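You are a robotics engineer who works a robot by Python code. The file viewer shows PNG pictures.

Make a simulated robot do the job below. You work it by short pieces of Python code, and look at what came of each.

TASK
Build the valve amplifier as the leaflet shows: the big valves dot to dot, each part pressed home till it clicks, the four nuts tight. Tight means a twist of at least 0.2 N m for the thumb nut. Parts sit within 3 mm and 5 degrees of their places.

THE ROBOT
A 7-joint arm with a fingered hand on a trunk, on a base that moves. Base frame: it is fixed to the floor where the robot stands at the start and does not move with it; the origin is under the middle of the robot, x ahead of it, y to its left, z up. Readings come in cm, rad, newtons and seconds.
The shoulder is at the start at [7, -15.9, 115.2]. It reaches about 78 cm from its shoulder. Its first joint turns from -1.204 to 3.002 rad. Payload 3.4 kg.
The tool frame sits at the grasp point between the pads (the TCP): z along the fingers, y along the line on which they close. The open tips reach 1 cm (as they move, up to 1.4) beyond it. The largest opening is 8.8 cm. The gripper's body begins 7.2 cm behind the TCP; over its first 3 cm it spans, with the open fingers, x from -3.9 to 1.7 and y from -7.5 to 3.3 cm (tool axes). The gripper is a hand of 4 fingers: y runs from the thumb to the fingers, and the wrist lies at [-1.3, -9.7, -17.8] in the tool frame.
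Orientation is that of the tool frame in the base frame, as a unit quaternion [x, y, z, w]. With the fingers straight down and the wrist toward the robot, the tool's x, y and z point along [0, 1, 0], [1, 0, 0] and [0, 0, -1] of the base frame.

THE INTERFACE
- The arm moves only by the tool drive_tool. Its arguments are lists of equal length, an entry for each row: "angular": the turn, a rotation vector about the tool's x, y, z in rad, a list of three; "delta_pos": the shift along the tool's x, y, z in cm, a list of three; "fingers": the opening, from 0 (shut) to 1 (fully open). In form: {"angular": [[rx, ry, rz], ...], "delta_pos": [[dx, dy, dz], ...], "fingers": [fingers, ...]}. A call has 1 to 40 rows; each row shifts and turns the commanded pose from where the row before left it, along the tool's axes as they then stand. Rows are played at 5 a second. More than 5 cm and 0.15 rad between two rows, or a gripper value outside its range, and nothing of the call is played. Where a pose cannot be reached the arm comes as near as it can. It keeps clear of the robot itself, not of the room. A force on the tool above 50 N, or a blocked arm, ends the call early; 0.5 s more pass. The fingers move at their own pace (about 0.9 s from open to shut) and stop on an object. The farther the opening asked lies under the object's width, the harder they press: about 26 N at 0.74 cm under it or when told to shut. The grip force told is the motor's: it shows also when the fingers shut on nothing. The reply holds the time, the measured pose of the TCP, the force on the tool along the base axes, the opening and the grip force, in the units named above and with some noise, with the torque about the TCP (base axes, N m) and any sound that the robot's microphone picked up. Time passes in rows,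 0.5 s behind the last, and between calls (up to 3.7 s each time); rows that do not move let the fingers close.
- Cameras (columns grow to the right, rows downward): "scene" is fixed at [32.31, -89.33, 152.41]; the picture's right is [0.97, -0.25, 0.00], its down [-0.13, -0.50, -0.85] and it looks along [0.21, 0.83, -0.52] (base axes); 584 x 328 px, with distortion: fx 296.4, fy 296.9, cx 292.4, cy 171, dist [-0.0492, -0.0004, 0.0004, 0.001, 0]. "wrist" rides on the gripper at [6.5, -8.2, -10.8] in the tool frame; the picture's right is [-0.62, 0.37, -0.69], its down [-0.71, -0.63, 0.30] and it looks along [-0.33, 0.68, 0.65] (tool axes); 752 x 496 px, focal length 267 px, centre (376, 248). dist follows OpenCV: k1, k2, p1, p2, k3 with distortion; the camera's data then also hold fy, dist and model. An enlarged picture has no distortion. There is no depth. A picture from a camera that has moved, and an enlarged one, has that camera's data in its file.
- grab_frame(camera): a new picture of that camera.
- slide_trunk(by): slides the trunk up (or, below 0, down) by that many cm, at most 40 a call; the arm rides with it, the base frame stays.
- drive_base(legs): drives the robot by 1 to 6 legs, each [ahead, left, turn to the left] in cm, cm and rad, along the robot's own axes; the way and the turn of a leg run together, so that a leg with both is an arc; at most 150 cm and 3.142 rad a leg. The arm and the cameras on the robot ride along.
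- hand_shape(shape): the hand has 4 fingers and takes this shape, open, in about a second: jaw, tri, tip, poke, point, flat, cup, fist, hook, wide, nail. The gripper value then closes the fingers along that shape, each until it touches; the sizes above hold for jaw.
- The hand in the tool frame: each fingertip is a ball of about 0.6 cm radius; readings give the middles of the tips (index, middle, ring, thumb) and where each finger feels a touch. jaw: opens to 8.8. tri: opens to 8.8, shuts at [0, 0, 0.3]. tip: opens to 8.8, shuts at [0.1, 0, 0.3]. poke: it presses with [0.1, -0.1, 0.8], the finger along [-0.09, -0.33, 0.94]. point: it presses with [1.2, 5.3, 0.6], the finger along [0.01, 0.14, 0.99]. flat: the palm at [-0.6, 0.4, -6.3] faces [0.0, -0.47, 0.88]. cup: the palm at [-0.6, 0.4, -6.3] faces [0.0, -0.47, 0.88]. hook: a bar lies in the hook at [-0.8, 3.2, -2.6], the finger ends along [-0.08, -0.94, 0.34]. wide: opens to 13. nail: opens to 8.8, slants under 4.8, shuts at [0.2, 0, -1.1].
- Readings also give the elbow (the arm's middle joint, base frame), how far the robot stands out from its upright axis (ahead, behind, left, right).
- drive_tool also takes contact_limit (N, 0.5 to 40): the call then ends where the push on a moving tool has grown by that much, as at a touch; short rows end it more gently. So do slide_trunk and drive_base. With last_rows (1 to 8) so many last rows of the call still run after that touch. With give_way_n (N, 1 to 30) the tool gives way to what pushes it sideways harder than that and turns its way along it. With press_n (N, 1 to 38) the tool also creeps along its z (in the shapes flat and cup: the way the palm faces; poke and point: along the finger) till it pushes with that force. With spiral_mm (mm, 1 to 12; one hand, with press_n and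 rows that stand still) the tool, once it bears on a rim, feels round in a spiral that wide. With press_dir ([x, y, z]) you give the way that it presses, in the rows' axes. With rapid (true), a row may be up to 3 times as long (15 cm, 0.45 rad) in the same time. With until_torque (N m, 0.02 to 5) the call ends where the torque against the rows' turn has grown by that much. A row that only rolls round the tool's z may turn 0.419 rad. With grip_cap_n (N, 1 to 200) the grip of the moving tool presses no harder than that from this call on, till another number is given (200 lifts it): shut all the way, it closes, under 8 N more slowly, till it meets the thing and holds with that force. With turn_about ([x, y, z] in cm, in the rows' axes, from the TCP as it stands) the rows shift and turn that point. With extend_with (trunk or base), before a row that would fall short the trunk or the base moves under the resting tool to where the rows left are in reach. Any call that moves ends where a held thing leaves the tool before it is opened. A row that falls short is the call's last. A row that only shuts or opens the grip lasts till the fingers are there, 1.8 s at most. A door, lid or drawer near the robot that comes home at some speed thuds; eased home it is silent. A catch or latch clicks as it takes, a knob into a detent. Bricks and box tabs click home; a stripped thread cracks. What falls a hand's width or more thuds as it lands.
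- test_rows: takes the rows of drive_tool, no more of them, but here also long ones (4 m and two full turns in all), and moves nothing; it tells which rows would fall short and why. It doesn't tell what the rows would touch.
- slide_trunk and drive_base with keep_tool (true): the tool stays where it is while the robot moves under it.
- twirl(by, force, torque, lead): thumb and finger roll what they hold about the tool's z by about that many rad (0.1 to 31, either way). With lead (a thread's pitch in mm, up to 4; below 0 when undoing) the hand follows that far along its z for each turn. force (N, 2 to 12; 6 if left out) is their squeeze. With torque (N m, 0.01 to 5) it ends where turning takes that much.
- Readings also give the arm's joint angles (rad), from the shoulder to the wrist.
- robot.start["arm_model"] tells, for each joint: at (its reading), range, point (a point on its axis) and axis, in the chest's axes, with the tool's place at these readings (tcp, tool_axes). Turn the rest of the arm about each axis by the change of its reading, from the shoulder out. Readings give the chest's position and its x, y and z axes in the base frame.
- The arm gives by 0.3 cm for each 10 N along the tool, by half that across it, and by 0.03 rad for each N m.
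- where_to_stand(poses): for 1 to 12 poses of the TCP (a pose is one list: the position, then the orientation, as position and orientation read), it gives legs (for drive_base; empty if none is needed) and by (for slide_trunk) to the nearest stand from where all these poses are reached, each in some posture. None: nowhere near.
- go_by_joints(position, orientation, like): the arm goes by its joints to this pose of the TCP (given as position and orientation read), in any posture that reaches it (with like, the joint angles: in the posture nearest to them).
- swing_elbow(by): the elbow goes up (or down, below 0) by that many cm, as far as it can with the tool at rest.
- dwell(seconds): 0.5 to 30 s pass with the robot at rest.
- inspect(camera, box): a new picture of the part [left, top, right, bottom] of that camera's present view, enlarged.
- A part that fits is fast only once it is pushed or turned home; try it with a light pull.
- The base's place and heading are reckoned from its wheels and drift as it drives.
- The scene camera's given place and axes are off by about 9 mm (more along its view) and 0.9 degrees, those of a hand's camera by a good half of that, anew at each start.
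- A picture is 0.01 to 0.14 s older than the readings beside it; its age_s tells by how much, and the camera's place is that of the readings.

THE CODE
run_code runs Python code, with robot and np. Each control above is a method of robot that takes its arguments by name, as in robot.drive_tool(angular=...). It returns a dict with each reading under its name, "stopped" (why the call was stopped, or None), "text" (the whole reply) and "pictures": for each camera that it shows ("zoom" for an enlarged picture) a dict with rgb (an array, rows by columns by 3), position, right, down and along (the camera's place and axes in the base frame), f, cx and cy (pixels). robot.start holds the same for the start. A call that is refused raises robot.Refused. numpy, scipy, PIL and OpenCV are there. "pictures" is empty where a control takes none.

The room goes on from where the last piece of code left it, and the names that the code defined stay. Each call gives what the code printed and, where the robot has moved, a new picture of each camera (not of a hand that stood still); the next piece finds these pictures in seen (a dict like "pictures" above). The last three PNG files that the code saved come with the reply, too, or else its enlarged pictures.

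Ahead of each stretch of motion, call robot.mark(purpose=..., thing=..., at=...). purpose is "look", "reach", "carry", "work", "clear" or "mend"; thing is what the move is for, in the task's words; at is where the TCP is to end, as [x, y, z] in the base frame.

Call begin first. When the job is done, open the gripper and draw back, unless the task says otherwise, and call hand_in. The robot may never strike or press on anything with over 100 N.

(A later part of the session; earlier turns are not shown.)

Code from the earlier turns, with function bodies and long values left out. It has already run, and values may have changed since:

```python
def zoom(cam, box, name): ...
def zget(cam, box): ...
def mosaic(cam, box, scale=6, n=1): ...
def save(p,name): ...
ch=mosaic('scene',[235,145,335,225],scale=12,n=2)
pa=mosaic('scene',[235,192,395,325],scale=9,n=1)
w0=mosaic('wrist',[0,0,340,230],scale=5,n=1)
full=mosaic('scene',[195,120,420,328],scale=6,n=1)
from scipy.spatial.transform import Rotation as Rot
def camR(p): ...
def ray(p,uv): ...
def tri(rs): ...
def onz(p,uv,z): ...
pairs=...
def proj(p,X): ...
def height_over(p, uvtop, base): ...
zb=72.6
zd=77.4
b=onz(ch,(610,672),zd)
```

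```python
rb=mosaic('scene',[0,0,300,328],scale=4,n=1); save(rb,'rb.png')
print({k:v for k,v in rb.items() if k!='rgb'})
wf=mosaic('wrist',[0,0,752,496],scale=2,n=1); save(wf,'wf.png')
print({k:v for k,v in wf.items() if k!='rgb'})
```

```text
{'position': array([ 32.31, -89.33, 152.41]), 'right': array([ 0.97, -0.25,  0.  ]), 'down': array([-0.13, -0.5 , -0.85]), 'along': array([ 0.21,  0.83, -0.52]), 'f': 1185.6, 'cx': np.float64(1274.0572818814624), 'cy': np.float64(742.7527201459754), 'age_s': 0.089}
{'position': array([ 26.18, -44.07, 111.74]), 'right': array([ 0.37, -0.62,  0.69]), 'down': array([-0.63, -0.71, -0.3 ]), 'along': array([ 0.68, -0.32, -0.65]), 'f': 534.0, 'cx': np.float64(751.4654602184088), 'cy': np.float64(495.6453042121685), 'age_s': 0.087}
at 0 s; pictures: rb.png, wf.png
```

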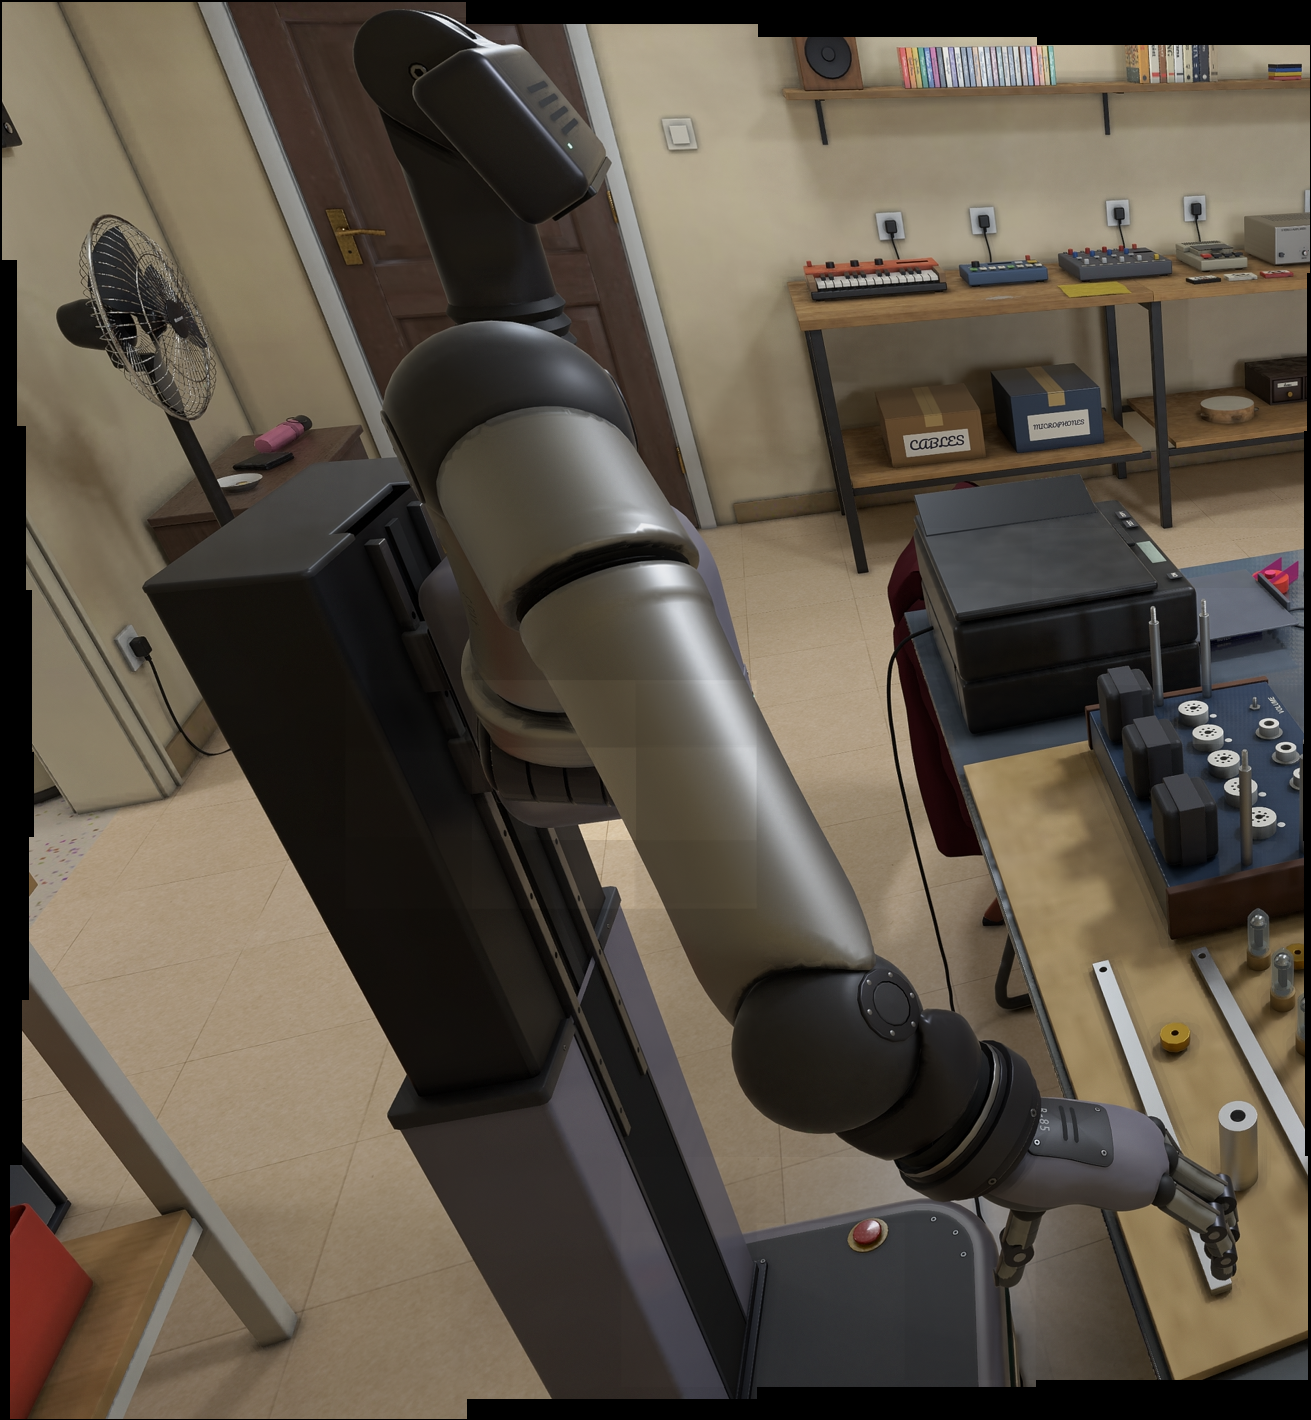

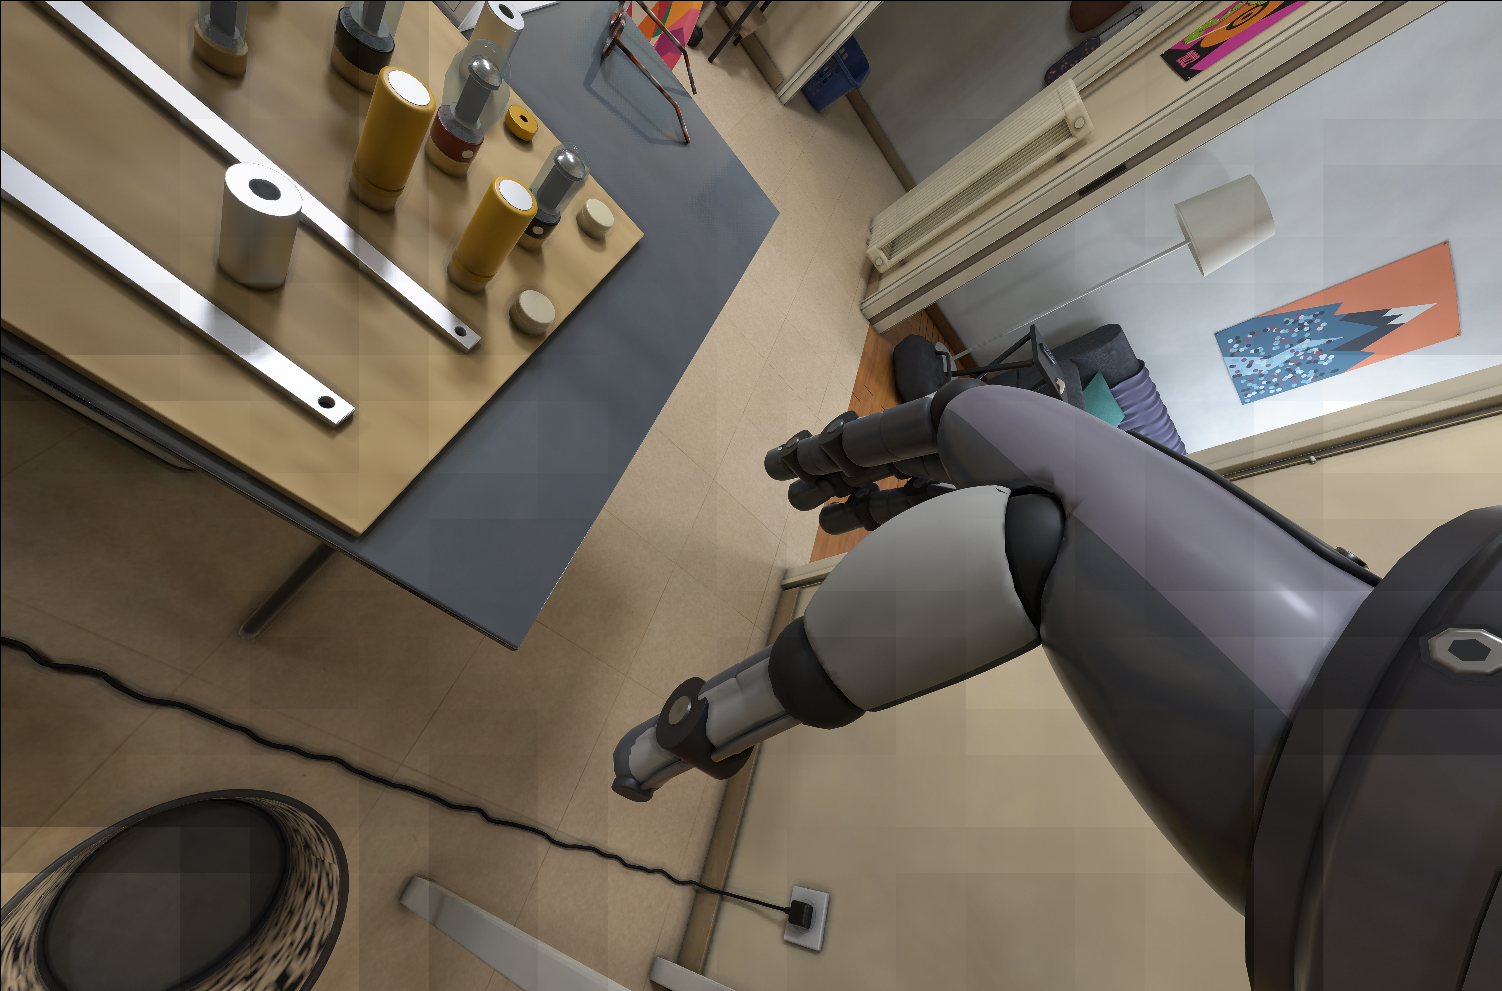

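```python
for uv in [(2,640),(120,683),(280,748),(450,803),(630,870),(720,893)]: print('cord',onz(wf,uv,0.4))
print('foot',onz(wf,(248,632),1),onz(wf,(330,548),1))
for uv in [(1012,1380),(1005,1320),(978,1200),(955,1020),(945,970)]: print('cord s',onz(rb,uv,0.4))
print('chair foot',onz(rb,(1003,1000),1),onz(rb,(985,920),1))
print('base corner',onz(rb,(975,1210),25),onz(rb,(1000,1300),25), onz(rb,(975,1210),30),onz(rb,(1000,1300),30))
print('table',onz(wf,(516,648),71.6),onz(rb,(905,613),71.6))
print('printer',onz(rb,(970,733),71.6),onz(rb,(1100,705),71.6))
am=robot.start['arm_model']
AT=np.array(am['at']);RNG=np.array(am['range']);PT=np.array(am['point']);AX=np.array(am['axis']);AX/=np.linalg.norm(AX,axis=1)[:,None]
TCP0=np.array(am['tcp']);TA=np.array(am['tool_axes']).T
TA=Rot.from_matrix(TA).as_matrix()
def rodr(a,t):
    K=np.array([[0,-a[2],a[1]],[a[2],0,-a[0]],[-a[1],a[0],0]]); return np.eye(3)+np.sin(t)*K+(1-np.cos(t))*K@K
def fk(q,full=False):
    R=np.eye(3);t=np.zeros(3);pts=[];axs=[]
    for i in range(7):
        pts.append(R@PT[i]+t);axs.append(R@AX[i])
        Ri=rodr(AX[i],q[i]-AT[i]); t=R@(PT[i]-Ri@PT[i])+t; R=R@Ri
    if full: return R@TCP0+t,R@TA,np.array(pts),np.array(axs)
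    return R@TCP0+t,R@TA
def Rdown(psi):
    c,s=np.cos(psi),np.sin(psi)
    return np.array([[-s,c,0],[c,s,0],[0,0,-1.]]).T
def ik(p,R,q0,it=60,margin=0.05):
    q=np.array(q0,float)
    for k in range(it):
        x,Rq,pts,axs=fk(q,True)
        e=np.r_[(p-x)/20.,Rot.from_matrix(R@Rq.T).as_rotvec()]
        if np.linalg.norm(e)<1e-3: break
        J=np.vstack([np.cross(axs,x-pts).T/20.,axs.T])
        w=np.ones(7)
        for _ in range(3):
            Jw=J*w
            dq=w*(Jw.T@np.linalg.solve(Jw@Jw.T+0.003*np.eye(6),e))
            bad=((q+dq>RNG[:,1]-margin)&(dq>0))|((q+dq<RNG[:,0]+margin)&(dq<0))
            if not (bad&(w>0)).any(): break
            w[bad]=0
        dq*=min(1,0.3/max(1e-9,np.abs(dq).max()))
        q=np.clip(q+dq,RNG[:,0]+margin,RNG[:,1]-margin)
    return q,np.linalg.norm(e)
print(fk(AT))
def quat(psi): return list(Rot.from_matrix(Rdown(psi)).as_quat())
d=np.radians
poses=[[74.5,-22.5,74]+quat(d(-20)),[74,-32,74]+quat(d(-20)),[51,43.5,92]+quat(d(30)),[58,44,92]+quat(d(30)),[63,39,79]+quat(d(20)),[55,39,87]+quat(d(80)),[65,-31,80]+quat(d(-75)),[43,-11,74]+quat(0)]
print(robot.where_to_stand(poses=poses)['text'])
```

```text
cord [ 25.8  -20.96   0.4 ]
cord [ 27.96 -32.8    0.4 ]
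cord [ 30.87 -53.     0.4 ]
cord [ 36.42 -79.11   0.4 ]
cord [  43.31 -118.2     0.4 ]
cord [  49.48 -142.86    0.4 ]
foot [ 40.09 -37.72   1.  ] [ 55.85 -35.38   1.  ]
cord s [21.49  5.91  0.4 ]
cord s [21.13 14.69  0.4 ]
cord s [18.39 35.42  0.4 ]
cord s [16.08 75.1   0.4 ]
cord s [14.63 88.97  0.4 ]
chair foot [24.71 77.45  1.  ] [ 22.65 101.15   1.  ]
base corner [20.22 13.82 25.  ] [22.53  0.54 25.  ] [20.69  9.77 30.  ] [22.91 -2.99 30.  ]
table [ 39.24 -53.78  71.6 ] [18.45 93.16 71.6 ]
printer [27.1  52.12 71.6 ] [44.84 55.36 71.6 ]
(array([ 34.36, -50.32, -14.05]), array([[ 0.,  1., -0.],
       [ 1., -0., -0.],
       [-0., -0., -1.]]))
legs: [[15.0, 0.0, 0.0], [0.0, 0.0, 1.047]]
by: 0.0
at 0 s; pictures: scene, wrist
```

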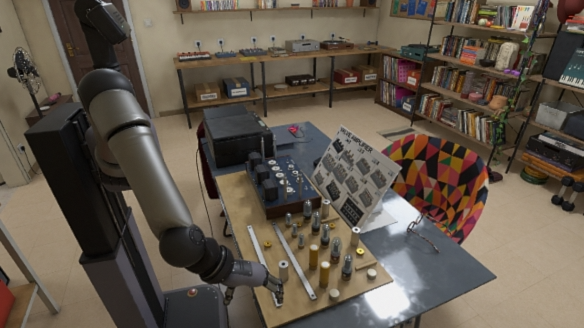

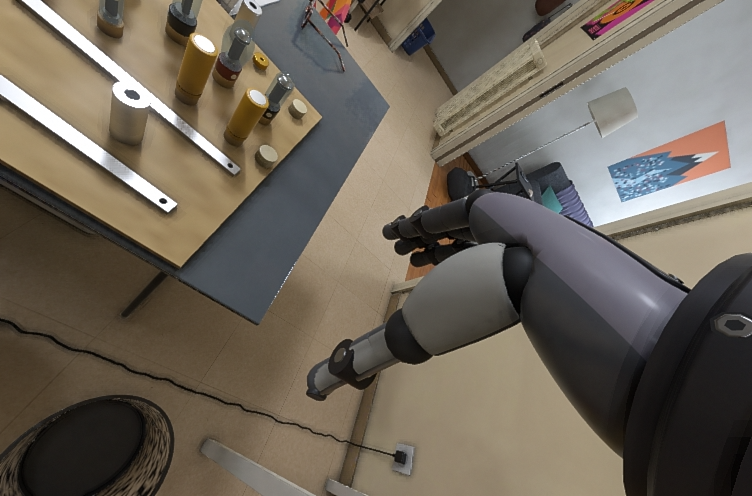

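```python
np.set_printoptions(precision=3,suppress=True,linewidth=170)
def Rz(a): return np.array([[np.cos(a),-np.sin(a),0],[np.sin(a),np.cos(a),0],[0,0,1.]])
SH=PT[1].copy()
def ik_pref(p,R,q0,it=40):
    # IK, then slide along null space toward joint-limit clearance and elbow up
    q,e=ik(p,R,q0)
    for k in range(it):
        x,Rq,pts,axs=fk(q,True)
        J=np.vstack([np.cross(axs,x-pts).T/20.,axs.T])
        n=np.linalg.svd(J)[2][-1]
        def cost(q):
            pts=fk(q,True)[2]
            m=np.minimum(q-RNG[:,0],RNG[:,1]-q)
            return np.sum(np.maximum(0,0.5-m)**2)*10+np.maximum(0,pts[5][2]+8-pts[3][2])**2*0.01
        g=(cost(q+1e-3*n)-cost(q-1e-3*n))/2e-3
        if abs(g)<0.02: break
        q,e=ik(p,R,q-np.clip(g*0.05,-0.1,0.1)*n,it=8)
    return q,e
keys={'cap':(57.5,-32,81,-20),'capP':(47.5,32,87,20),'v4':(65.4,-31,80,-75),'v4P':(55,39,86,85),'v1':(61.4,-1,80,-70),'v3':(63.5,-16,80,70),'v3P':(56.6,20,86,-72),'v2':(62.5,-8.5,80,75),'v2P':(57.2,13.5,86,-75),
'knob':(74,-32,74,-25),'knobP':(63,39,80,35),'barA':(40,-18,73,7),'barP':(54,25,90,5),'nut':(43,-11,74,0),'nutP':(58,44,93,35),'nutP2':(54.4,7.7,93,10),'hi':(60,0,100,0)}
def evalstand(bx,by,h,cz,verbose=False):
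    out=[]
    qmid=None
    C=np.array([bx,by,cz]);Rb=Rz(h)
    def loc(x,y,z,psi): return Rb.T@(np.array([x,y,z])-C),Rb.T@Rdown(d(psi))
    # from start pose to the middle
    p1,R1=loc(*keys['hi']); q=AT.copy()
    for s in np.linspace(0,1,6)[1:]:
        q,e=ik_pref(TCP0+(p1-TCP0)*s,Rdown(-h*s),q,it=4)
    qmid=q
    for k,v in keys.items():
        q=qmid
        for s in np.linspace(0,1,5)[1:]:
            w=np.array(keys['hi'])*(1-s)+np.array(v)*s
            q,e=ik_pref(*loc(*w),q,it=4)
        m=np.minimum(q-RNG[:,0],RNG[:,1]-q)
        el=Rb@fk(q,True)[2][3]+C
        out.append((k,e,m.min()))
        if verbose: print(k,round(e,3),q,el,round(m.min(),2))
    return out
import time
t=time.time()
for h in (0,30,60):
    for cz in (115,105):
        sh=np.array([25,-2]); b=sh-(Rz(d(h))@SH)[:2]
        o=evalstand(b[0],b[1],d(h),cz)
        print(h,cz,b,[(k,round(e,2),round(m,2)) for k,e,m in o if e>0.01 or m<0.25])
print(time.time()-t)
```

```text
0 115 [18.   13.68] [('capP', np.float64(0.0), np.float64(0.24)), ('v4P', np.float64(0.02), np.float64(0.11)), ('knobP', np.float64(0.0), np.float64(0.21)), ('barA', np.float64(0.0), np.float64(0.2)), ('nut', np.float64(0.1), np.float64(0.17)), ('nutP', np.float64(0.0), np.float64(0.12)), ('nutP2', np.float64(0.15), np.float64(0.05)), ('hi', np.float64(0.01), np.float64(0.05))]
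0 105 [18.   13.68] [('capP', np.float64(0.0), np.float64(0.23)), ('v3P', np.float64(0.0), np.float64(0.21)), ('v2P', np.float64(0.0), np.float64(0.23)), ('knobP', np.float64(0.0), np.float64(0.21)), ('barA', np.float64(0.57), np.float64(0.49)), ('nut', np.float64(0.83), np.float64(0.52)), ('nutP', np.float64(0.0), np.float64(0.1)), ('nutP2', np.float64(0.62), np.float64(0.4)), ('hi', np.float64(0.58), np.float64(0.23))]
30 115 [11.098  8.079] [('v2', np.float64(0.0), np.float64(0.23)), ('barA', np.float64(0.0), np.float64(0.2)), ('nut', np.float64(0.11), np.float64(0.17)), ('nutP2', np.float64(0.15), np.float64(0.09)), ('hi', np.float64(0.0), np.float64(0.09))]
30 105 [11.098  8.079] [('v1', np.float64(0.0), np.float64(0.21)), ('barA', np.float64(0.49), np.float64(0.45)), ('nut', np.float64(0.68), np.float64(0.45)), ('nutP2', np.float64(0.45), np.float64(0.22)), ('hi', np.float64(0.36), np.float64(0.21))]
60 115 [ 7.921 -0.222] [('capP', np.float64(0.14), np.float64(0.05)), ('v2', np.float64(0.0), np.float64(0.23)), ('barA', np.float64(0.0), np.float64(0.2)), ('nut', np.float64(0.11), np.float64(0.17)), ('nutP2', np.float64(0.15), np.float64(0.09)), ('hi', np.float64(0.0), np.float64(0.09))]
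60 105 [ 7.921 -0.222] [('v1', np.float64(0.0), np.float64(0.22)), ('barA', np.float64(0.16), np.float64(0.18)), ('barP', np.float64(0.0), np.float64(0.07)), ('nut', np.float64(0.38), np.float64(0.2)), ('nutP', np.float64(0.0), np.float64(0.18)), ('nutP2', np.float64(0.1), np.float64(0.06)), ('hi', np.float64(0.0), np.float64(0.08))]
13.835611581802368
at 0 s; pictures: none, as the robot has not moved
```

```python
ST={'r':robot.start}
def pose(r=None):
    r=r or ST['r']; return np.array(r['position'],float),Rot.from_quat(r['orientation']).as_matrix()
def rows_from(p0,R0,poses):
    A=[];D=[];p,R=p0,R0
    for p1,R1 in poses:
        D.append([float(v) for v in R.T@(np.array(p1)-p)]);A.append([float(v) for v in Rot.from_matrix(R.T@R1).as_rotvec()]);p,R=np.array(p1,float),R1
    return A,D
def teststand(sh,h,cz,seq):
    b=np.array(sh)-(Rz(d(h))@SH)[:2]
    C=np.array([b[0],b[1],cz]);Rb=Rz(d(h));C0=np.array(ST['r']['chest position'])
    P=[(Rb.T@(np.array(v[:3])-C)+C0,Rb.T@Rdown(d(v[3]))) for v in seq]
    A,D=rows_from(*pose(),P)
    return robot.test_rows(angular=A,delta_pos=D,fingers=[1]*len(A))
up=lambda v,z=98:(v[0],v[1],z,v[3])
def seq(a,b):
    a,b=keys[a],keys[b]
    return [(57,-30,98,0),up(a),a,up(a),tuple((np.array(up(a))+np.array(up(b)))/2),up(b),b,up(b)]
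for h in (10,35,60):
    print('== heading',h)
    for a,b in [('cap','capP'),('v4','v4P'),('v2','v2P'),('v3','v3P'),('knob','knobP'),('barA','barP'),('nut','nutP'),('nut','nutP2')]:
        r=teststand((22,-2),h,113,seq(a,b)); print(a,b,r['text'][:330].replace('\n',' | '))
```

```text
== heading 10
cap capP would fall short: row 5, 6, 7, 8 (row 5: joint 4 at its end (1 is at the shoulder); short by 8.1 cm and 0.087 rad; the last pose is in reach with the trunk moved by -5.0 cm; with extend_with the robot looks for a place from which the rows are in reach) | fingertips at the last pose, as now bent (base frame): [[42.7, 14.5, 100.0], 
v4 v4P every row is in reach | fingertips at the last pose, as now bent (base frame): [[47.4, 23.6, 100.0], [48.7, 23.4, 99.9], [50.1, 23.0, 100.2], [45.3, 14.0, 100.1]]
v2 v2P every row is in reach | fingertips at the last pose, as now bent (base frame): [[45.2, -11.5, 100.1], [43.8, -11.8, 100.0], [42.4, -11.9, 100.3], [43.9, -1.7, 100.2]]
v3 v3P every row is in reach | fingertips at the last pose, as now bent (base frame): [[46.0, -5.0, 100.1], [44.6, -5.3, 100.0], [43.3, -5.5, 100.3], [44.1, 4.7, 100.2]]
knob knobP would fall short: row 6 (row 6: the arm would meet the robot's body; short by 24.2 cm and 0.367 rad; another posture of the arm reaches the last pose; with extend_with the robot looks for a place from which the rows are in reach) | fingertips at the last pose, as now bent (base frame): [[58.7, 19.9, 100.0], [59.4, 18.7, 99.9], [59
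barA barP would fall short: row 2, 3, 4, 5, 6, 7, 8 (row 2: joint 4 at its end (1 is at the shoulder); short by 3.2 cm and 0.017 rad; another posture of the arm reaches the last pose; with extend_with the robot looks for a place from which the rows are in reach) | fingertips at the last pose, as now bent (base frame): [[48.1, 5.2, 100.1], [
nut nutP would fall short: row 2, 3, 4, 5, 6, 7, 8 (row 2: joint 4 at its end (1 is at the shoulder); short by 7.8 cm and 0.0 rad; the last pose is in reach with the trunk moved by -5.0 cm; with extend_with the robot looks for a place from which the rows are in reach) | fingertips at the last pose, as now bent (base frame): [[54.6, 25.7, 1
nut nutP2 would fall short: row 2, 3, 4, 5, 6, 7, 8 (row 2: joint 4 at its end (1 is at the shoulder); short by 7.8 cm and 0.0 rad; another posture of the arm reaches the last pose; with extend_with the robot looks for a place from which the rows are in reach) | fingertips at the last pose, as now bent (base frame): [[45.4, -11.4, 100.1], [
== heading 35
cap capP would fall short: row 5, 6, 7, 8 (row 5: joint 4 at its end (1 is at the shoulder); short by 8.1 cm and 0.087 rad; another posture of the arm reaches the last pose; with extend_with the robot looks for a place from which the rows are in reach) | fingertips at the last pose, as now bent (base frame): [[52.2, -3.4, 100.1], [51.9, -4
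v4 v4P every row is in reach | fingertips at the last pose, as now bent (base frame): [[60.3, 2.9, 100.0], [61.4, 2.0, 99.9], [62.5, 1.1, 100.2], [54.3, -5.0, 100.2]]
v2 v2P every row is in reach | fingertips at the last pose, as now bent (base frame): [[43.4, -28.1, 100.1], [42.1, -27.7, 100.0], [40.8, -27.3, 100.3], [46.4, -18.7, 100.2]]
v3 v3P every row is in reach | fingertips at the last pose, as now bent (base frame): [[46.9, -22.5, 100.1], [45.6, -22.2, 100.0], [44.2, -21.8, 100.3], [49.4, -12.9, 100.2]]
knob knobP would fall short: row 6 (row 6: the arm would meet the robot's body; short by 12.0 cm and 0.175 rad; another posture of the arm reaches the last pose; with extend_with the robot looks for a place from which the rows are in reach) | fingertips at the last pose, as now bent (base frame): [[68.9, -5.3, 100.0], [69.0, -6.7, 99.9], [69
barA barP would fall short: row 2, 3, 4, 5, 6, 7, 8 (row 2: joint 4 at its end (1 is at the shoulder); short by 3.3 cm and 0.017 rad; another posture of the arm reaches the last pose; with extend_with the robot looks for a place from which the rows are in reach) | fingertips at the last pose, as now bent (base frame): [[53.1, -14.1, 100.1],
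nut nutP would fall short: row 2, 3, 4, 5, 6, 7, 8 (row 2: joint 4 at its end (1 is at the shoulder); short by 7.9 cm and 0.0 rad; another posture of the arm reaches the last pose; with extend_with the robot looks for a place from which the rows are in reach) | fingertips at the last pose, as now bent (base frame): [[67.7, 1.7, 100.0], [67
nut nutP2 would fall short: row 2, 3, 4, 5, 6, 7, 8 (row 2: joint 4 at its end (1 is at the shoulder); short by 7.9 cm and 0.0 rad; another posture of the arm reaches the last pose; with extend_with the robot looks for a place from which the rows are in reach) | fingertips at the last pose, as now bent (base frame): [[43.7, -28.1, 100.1], [
== heading 60
cap capP would fall short: row 5, 6, 7, 8 (row 5: joint 4 at its end (1 is at the shoulder); short by 7.8 cm and 0.087 rad; another posture of the arm reaches the last pose; with extend_with the robot looks for a place from which the rows are in reach) | fingertips at the last pose, as now bent (base frame): [[53.2, -23.7, 100.1], [52.4, -
v4 v4P every row is in reach | fingertips at the last pose, as now bent (base frame): [[63.2, -21.4, 100.1], [63.8, -22.7, 100.0], [64.4, -23.9, 100.3], [54.4, -26.1, 100.2]]
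v2 v2P every row is in reach | fingertips at the last pose, as now bent (base frame): [[34.8, -42.4, 100.1], [33.8, -41.5, 100.0], [32.8, -40.5, 100.3], [41.5, -35.1, 100.2]]
v3 v3P every row is in reach | fingertips at the last pose, as now bent (base frame): [[40.4, -38.8, 100.1], [39.3, -37.9, 100.0], [38.2, -37.0, 100.3], [46.6, -31.1, 100.2]]
knob knobP every row is in reach | fingertips at the last pose, as now bent (base frame): [[67.6, -32.5, 100.1], [67.1, -33.8, 100.0], [66.5, -35.1, 100.3], [58.4, -28.8, 100.2]]
barA barP would fall short: row 2, 3, 4, 5, 6, 7, 8 (row 2: joint 4 at its end (1 is at the shoulder); short by 3.3 cm and 0.017 rad; another posture of the arm reaches the last pose; with extend_with the robot looks for a place from which the rows are in reach) | fingertips at the last pose, as now bent (base frame): [[49.5, -33.8, 100.1],
nut nutP would fall short: row 2, 3, 4, 5, 6, 7, 8 (row 2: joint 4 at its end (1 is at the shoulder); short by 7.9 cm and 0.0 rad; another posture of the arm reaches the last pose; with extend_with the robot looks for a place from which the rows are in reach) | fingertips at the last pose, as now bent (base frame): [[69.4, -25.7, 100.1], [
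nut nutP2 would fall short: row 2, 3, 4, 5, 6, 7, 8 (row 2: joint 4 at its end (1 is at the shoulder); short by 7.9 cm and 0.0 rad; another posture of the arm reaches the last pose; with extend_with the robot looks for a place from which the rows are in reach) | fingertips at the last pose, as now bent (base frame): [[35.1, -42.5, 100.1], [
at 0 s; pictures: scene, wrist
```

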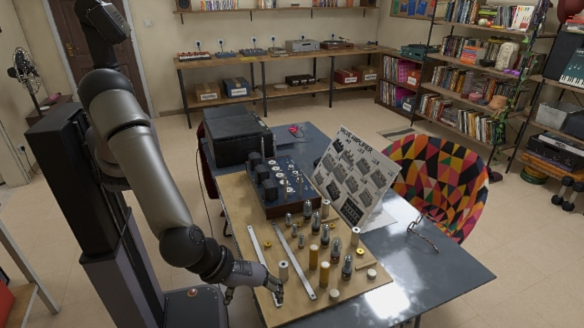

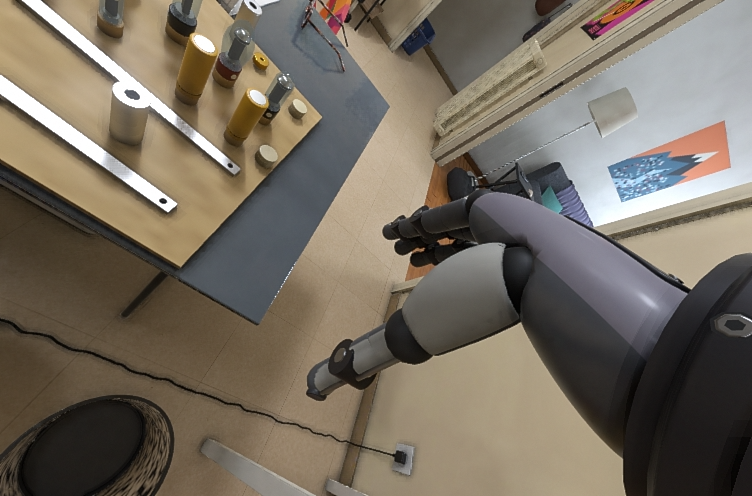

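```python
print('shelf leg',onz(rb,(280,1335),0),onz(rb,(195,1215),25),'basket',onz(wf,(330,850),30),onz(wf,(60,900),30))
keys.update({'nut':(43,-11,74,50),'nut4':(74.5,-22.5,74,-15),'can2':(74,-18,78,-15),'capP2':(48.5,20,87,10),'knobP2':(65.3,14,80,15),'canP':(63.2,32.7,83,20)})
def seq(a,b):
    a,b=keys[a],keys[b]
    m=(np.array(up(a))+np.array(up(b)))/2; m[0]=max(m[0],58)
    ua=list(up(a,92)); ua[0]=max(ua[0],48)
    return [(60,-20,98,30),ua,a,ua,tuple(m),up(b,95),b,up(b,95)]
for h,cz in ((60,115),(60,109)):
    print('== heading',h,cz)
    for a,b in [('cap','capP'),('cap','capP2'),('v4','v4P'),('v2','v2P'),('v3','v3P'),('knob','knobP'),('can2','canP'),('barA','barP'),('nut4','nutP'),('nut','nutP2')]:
        r=teststand((20.5,-3),h,cz,seq(a,b)); print(a,b,r['text'].split('\n')[0][:230])
```

```text
shelf leg [-74.42   37.424   0.   ] [-74.235  37.5    25.   ] basket [ 24.649 -61.993  30.   ] [ 13.69  -46.862  30.   ]
== heading 60 115
cap capP would fall short: row 6, 7, 8 (row 6: the arm would meet the robot's body; short by 7.0 cm and 0.07 rad; another posture of the arm reaches the last pose; with extend_with the robot looks for a place from which the rows are in rea
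cap capP2 would fall short: row 6, 7, 8 (row 6: the arm would meet the robot's body; short by 4.5 cm and 0.035 rad; another posture of the arm reaches the last pose; with extend_with the robot looks for a place from which the rows are in re
v4 v4P every row is in reach
v2 v2P every row is in reach
v3 v3P every row is in reach
knob knobP every row is in reach
can2 canP every row is in reach
barA barP would fall short: row 6 (row 6: the arm would meet the robot's body; short by 17.1 cm and 0.017 rad; another posture of the arm reaches the last pose; with extend_with the robot looks for a place from which the rows are in reach)
nut4 nutP every row is in reach
nut nutP2 would fall short: row 6 (row 6: the arm would meet the robot's body; short by 0.7 cm and 0.017 rad; another posture of the arm reaches the last pose; with extend_with the robot looks for a place from which the rows are in reach)
== heading 60 109
cap capP would fall short: row 6, 7 (row 6: the arm would meet the robot's body; short by 23.8 cm and 0.244 rad; another posture of the arm reaches the last pose; with extend_with the robot looks for a place from which the rows are in reac
cap capP2 would fall short: row 6 (row 6: the arm would meet the robot's body; short by 10.4 cm and 0.105 rad; another posture of the arm reaches the last pose; with extend_with the robot looks for a place from which the rows are in reach)
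v4 v4P every row is in reach
v2 v2P would fall short: row 6 (row 6: the arm would meet the robot's body; short by 7.3 cm and 0.838 rad; another posture of the arm reaches the last pose; with extend_with the robot looks for a place from which the rows are in reach)
v3 v3P would fall short: row 6 (row 6: the arm would meet the robot's body; short by 12.4 cm and 0.82 rad; another posture of the arm reaches the last pose; with extend_with the robot looks for a place from which the rows are in reach)
knob knobP every row is in reach
can2 canP every row is in reach
barA barP would fall short: row 6, 7, 8 (row 6: the arm would meet the robot's body; short by 16.5 cm and 0.017 rad; another posture of the arm reaches the last pose; with extend_with the robot looks for a place from which the rows are in r
nut4 nutP every row is in reach
nut nutP2 would fall short: row 7 (row 7: the arm would meet the robot's body; short by 1.9 cm and 0.0 rad; another posture of the arm reaches the last pose; with extend_with the robot looks for a place from which the rows are in reach)
at 0 s; pictures: scene, wrist
```

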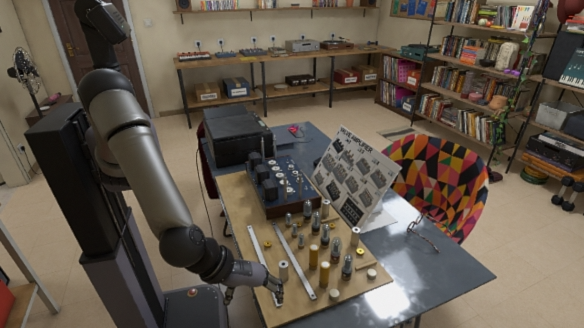

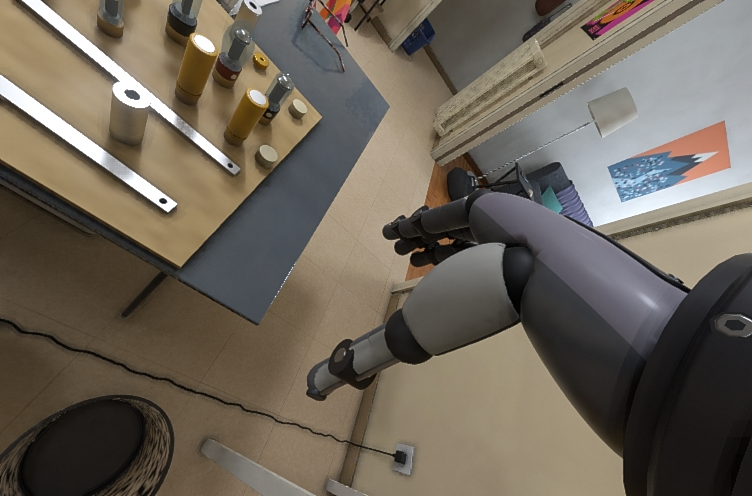

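```python
import re
def short(t):
    t=t.split('\n')[0]
    if t.startswith('every'): return None
    m=re.search(r'row ([\d, ]+) \(row \d+: ([^;]+); short by ([^;]+)',t)
    return (m.group(1),m.group(2)[:28],m.group(3)) if m else t[:100]
cases=[('cap','capP'),('cap','capP2'),('v4','v4P'),('v2','v2P'),('v3','v3P'),('knob','knobP'),('can2','canP'),('barA','barP'),('nut4','nutP'),('nut','nutP2')]
for sh,h,cz in (((20.5,-3),75,115),((20.5,-3),90,115),((20.5,-3),75,120),((20.5,0),85,115),((20.5,-3),85,110)):
    print('== ',sh,h,cz)
    for a,b in cases:
        r=teststand(sh,h,cz,seq(a,b)); s=short(r['text'])
        if s: print('  ',a,b,s)
```

```text
==  (20.5, -3) 75 115
==  (20.5, -3) 90 115
==  (20.5, -3) 75 120
   knob knobP ('3', 'the arm is stretched', '2.0 cm and 0.0 rad')
==  (20.5, 0) 85 115
==  (20.5, -3) 85 110
   cap capP ('6', 'the arm would meet the robot', '8.6 cm and 0.087 rad')
   cap capP2 ('6', 'the arm would meet the robot', '1.2 cm and 0.017 rad')
at 0 s; pictures: scene, wrist
```

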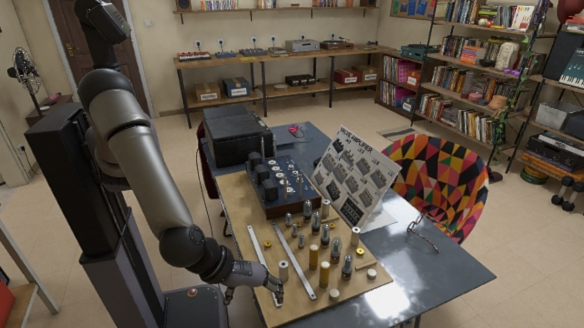

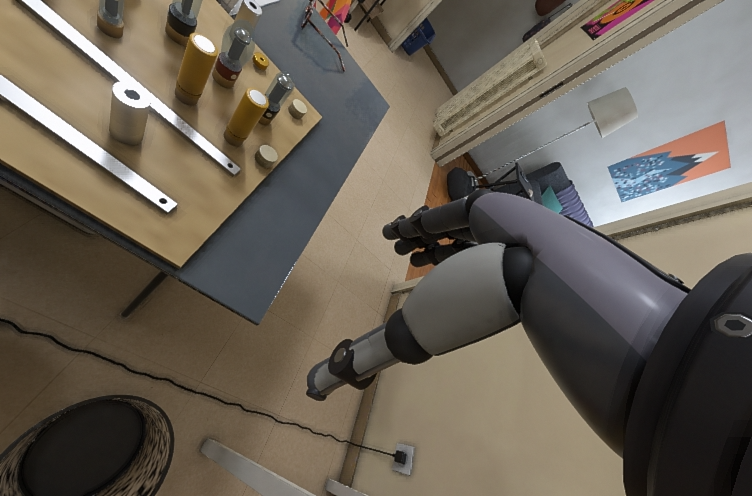

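```python
S0=mosaic('scene',[215,128,400,328],scale=9,n=2)
def upd(r):
    ST['r']=r; return r
def show(r,extra=()):
    p,R=pose(r); psi=np.degrees(np.arctan2(R[1,1],R[0,1])); tilt=np.degrees(R[:2,2])
    print('t',r['clock'],'p',p,'psi %.2f'%psi,'tilt',tilt,'F',r['contact_force'],'T',r['wrist_torque'],'w',r['width'],'g',r['grasp_force'],'stop',r['stopped'])
    for k in r:
        if k not in robot.start and k not in ('pictures',): print('   ',k,r[k])
    for k in extra: print('   ',k,r[k])
robot.mark(purpose='reach',thing='stand from which the parts and the chassis are in reach',at=[57.4,22.3,101])
r=upd(robot.drive_base(legs=[[-2.0,-9.0,1.484]]))
print(r['text'])
```

```text
clock: 4.1
position: [57.44, 22.95, 100.96]
orientation: [0.04, 0.999, -0.001, 0.0]
contact_force: [0.1, -0.2, -0.7]
wrist_torque: [-0.01, 0.02, -0.02]
width: 8.75
grasp_force: 0.1
shape: jaw
fingertips: [[0.51, 4.93, 0.15], [-0.86, 5.04, 0.3], [-2.23, 4.96, 0.05], [-0.01, -5.03, 0.05]]
joint angles: [2.899, 0.51, -1.035, 1.794, 0.918, -0.698, -1.812]
elbow: [36.77, 4.36, 137.31]
trunk travel left (down, up): [-77.5, 6.5]
robot x, y, heading: [3.99, -7.04, 1.491]
stands out: [40.8, 23.5, 25.8, 56.8]
chest position: [4.32, -7.29, 115.25]
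chest axes: [[0.079, 0.9969, 0.0001], [-0.9969, 0.079, 0.0015], [0.0015, -0.0002, 1.0]]
at 4 s; pictures: scene, wrist, 284_zoom.png, 285_zoom.png, 286_zoom.png
```

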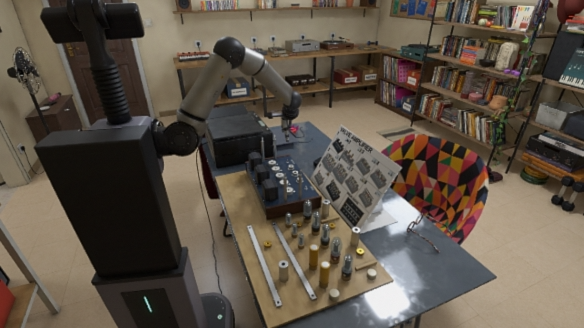

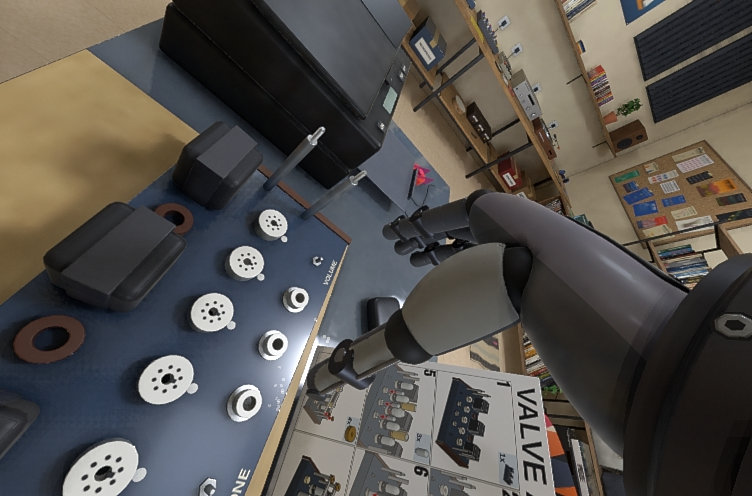

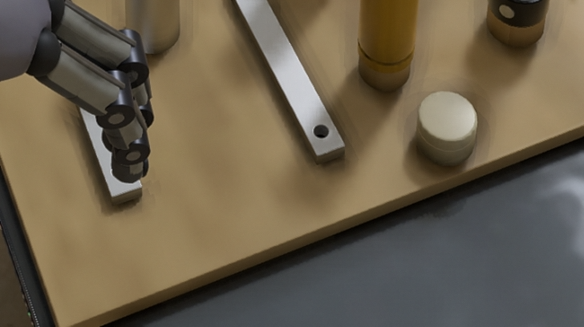

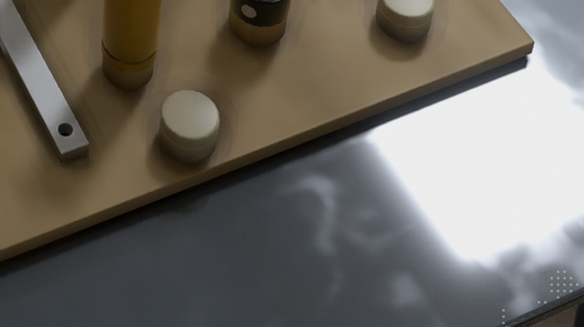

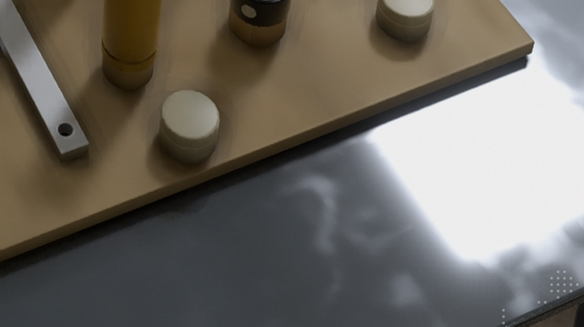

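```python
V={}
def wview(name,box=(0,0,450,496),scale=4):
    p=mosaic('wrist',list(box),scale=scale); p['r']={k:v for k,v in ST['r'].items() if k!='pictures'}; V[name]=p; return p
v=wview('a',(0,90,400,496)); save(v,'a.png'); print({k:x for k,x in v.items() if k not in('rgb','r')})
for i in range(3):
    z=zget('wrist',[0,0,125,82]); print(z['position'].tolist(),z['right'].tolist(),z['along'].tolist(),z['f'],z['cx'],z['cy'],z['rgb'].shape)
print(r['position'],r['orientation'])
S1=mosaic('scene',[215,110,400,328],scale=7,n=1); save(S1,'s1.png'); print(S1['f'],S1['cx'],S1['cy'])
```

```text
{'position': array([ 50.31,  15.32, 111.78]), 'right': array([0.648, 0.318, 0.692]), 'down': array([ 0.662, -0.685, -0.305]), 'along': array([ 0.376,  0.655, -0.655]), 'f': 1068.0, 'cx': np.float64(1502.9309204368176), 'cy': np.float64(631.536224648986), 'age_s': 0.09}
[50.31, 15.32, 111.78] [0.6485, 0.3184, 0.6915] [0.3764, 0.6554, -0.6548] 1607.4 2262.0 1492.0 (496, 752, 3)
[50.31, 15.32, 111.78] [0.6485, 0.3184, 0.6915] [0.3764, 0.6554, -0.6548] 1607.4 2262.0 1492.0 (496, 752, 3)
[50.31, 15.32, 111.78] [0.6485, 0.3184, 0.6915] [0.3764, 0.6554, -0.6548] 1607.4 2262.0 1492.0 (496, 752, 3)
[57.44, 22.95, 100.96] [0.04, 0.999, -0.001, 0.0]
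2074.7999999999997 560.8783959664654 430.0537425404944
at 4 s; pictures: a.png, s1.png
```

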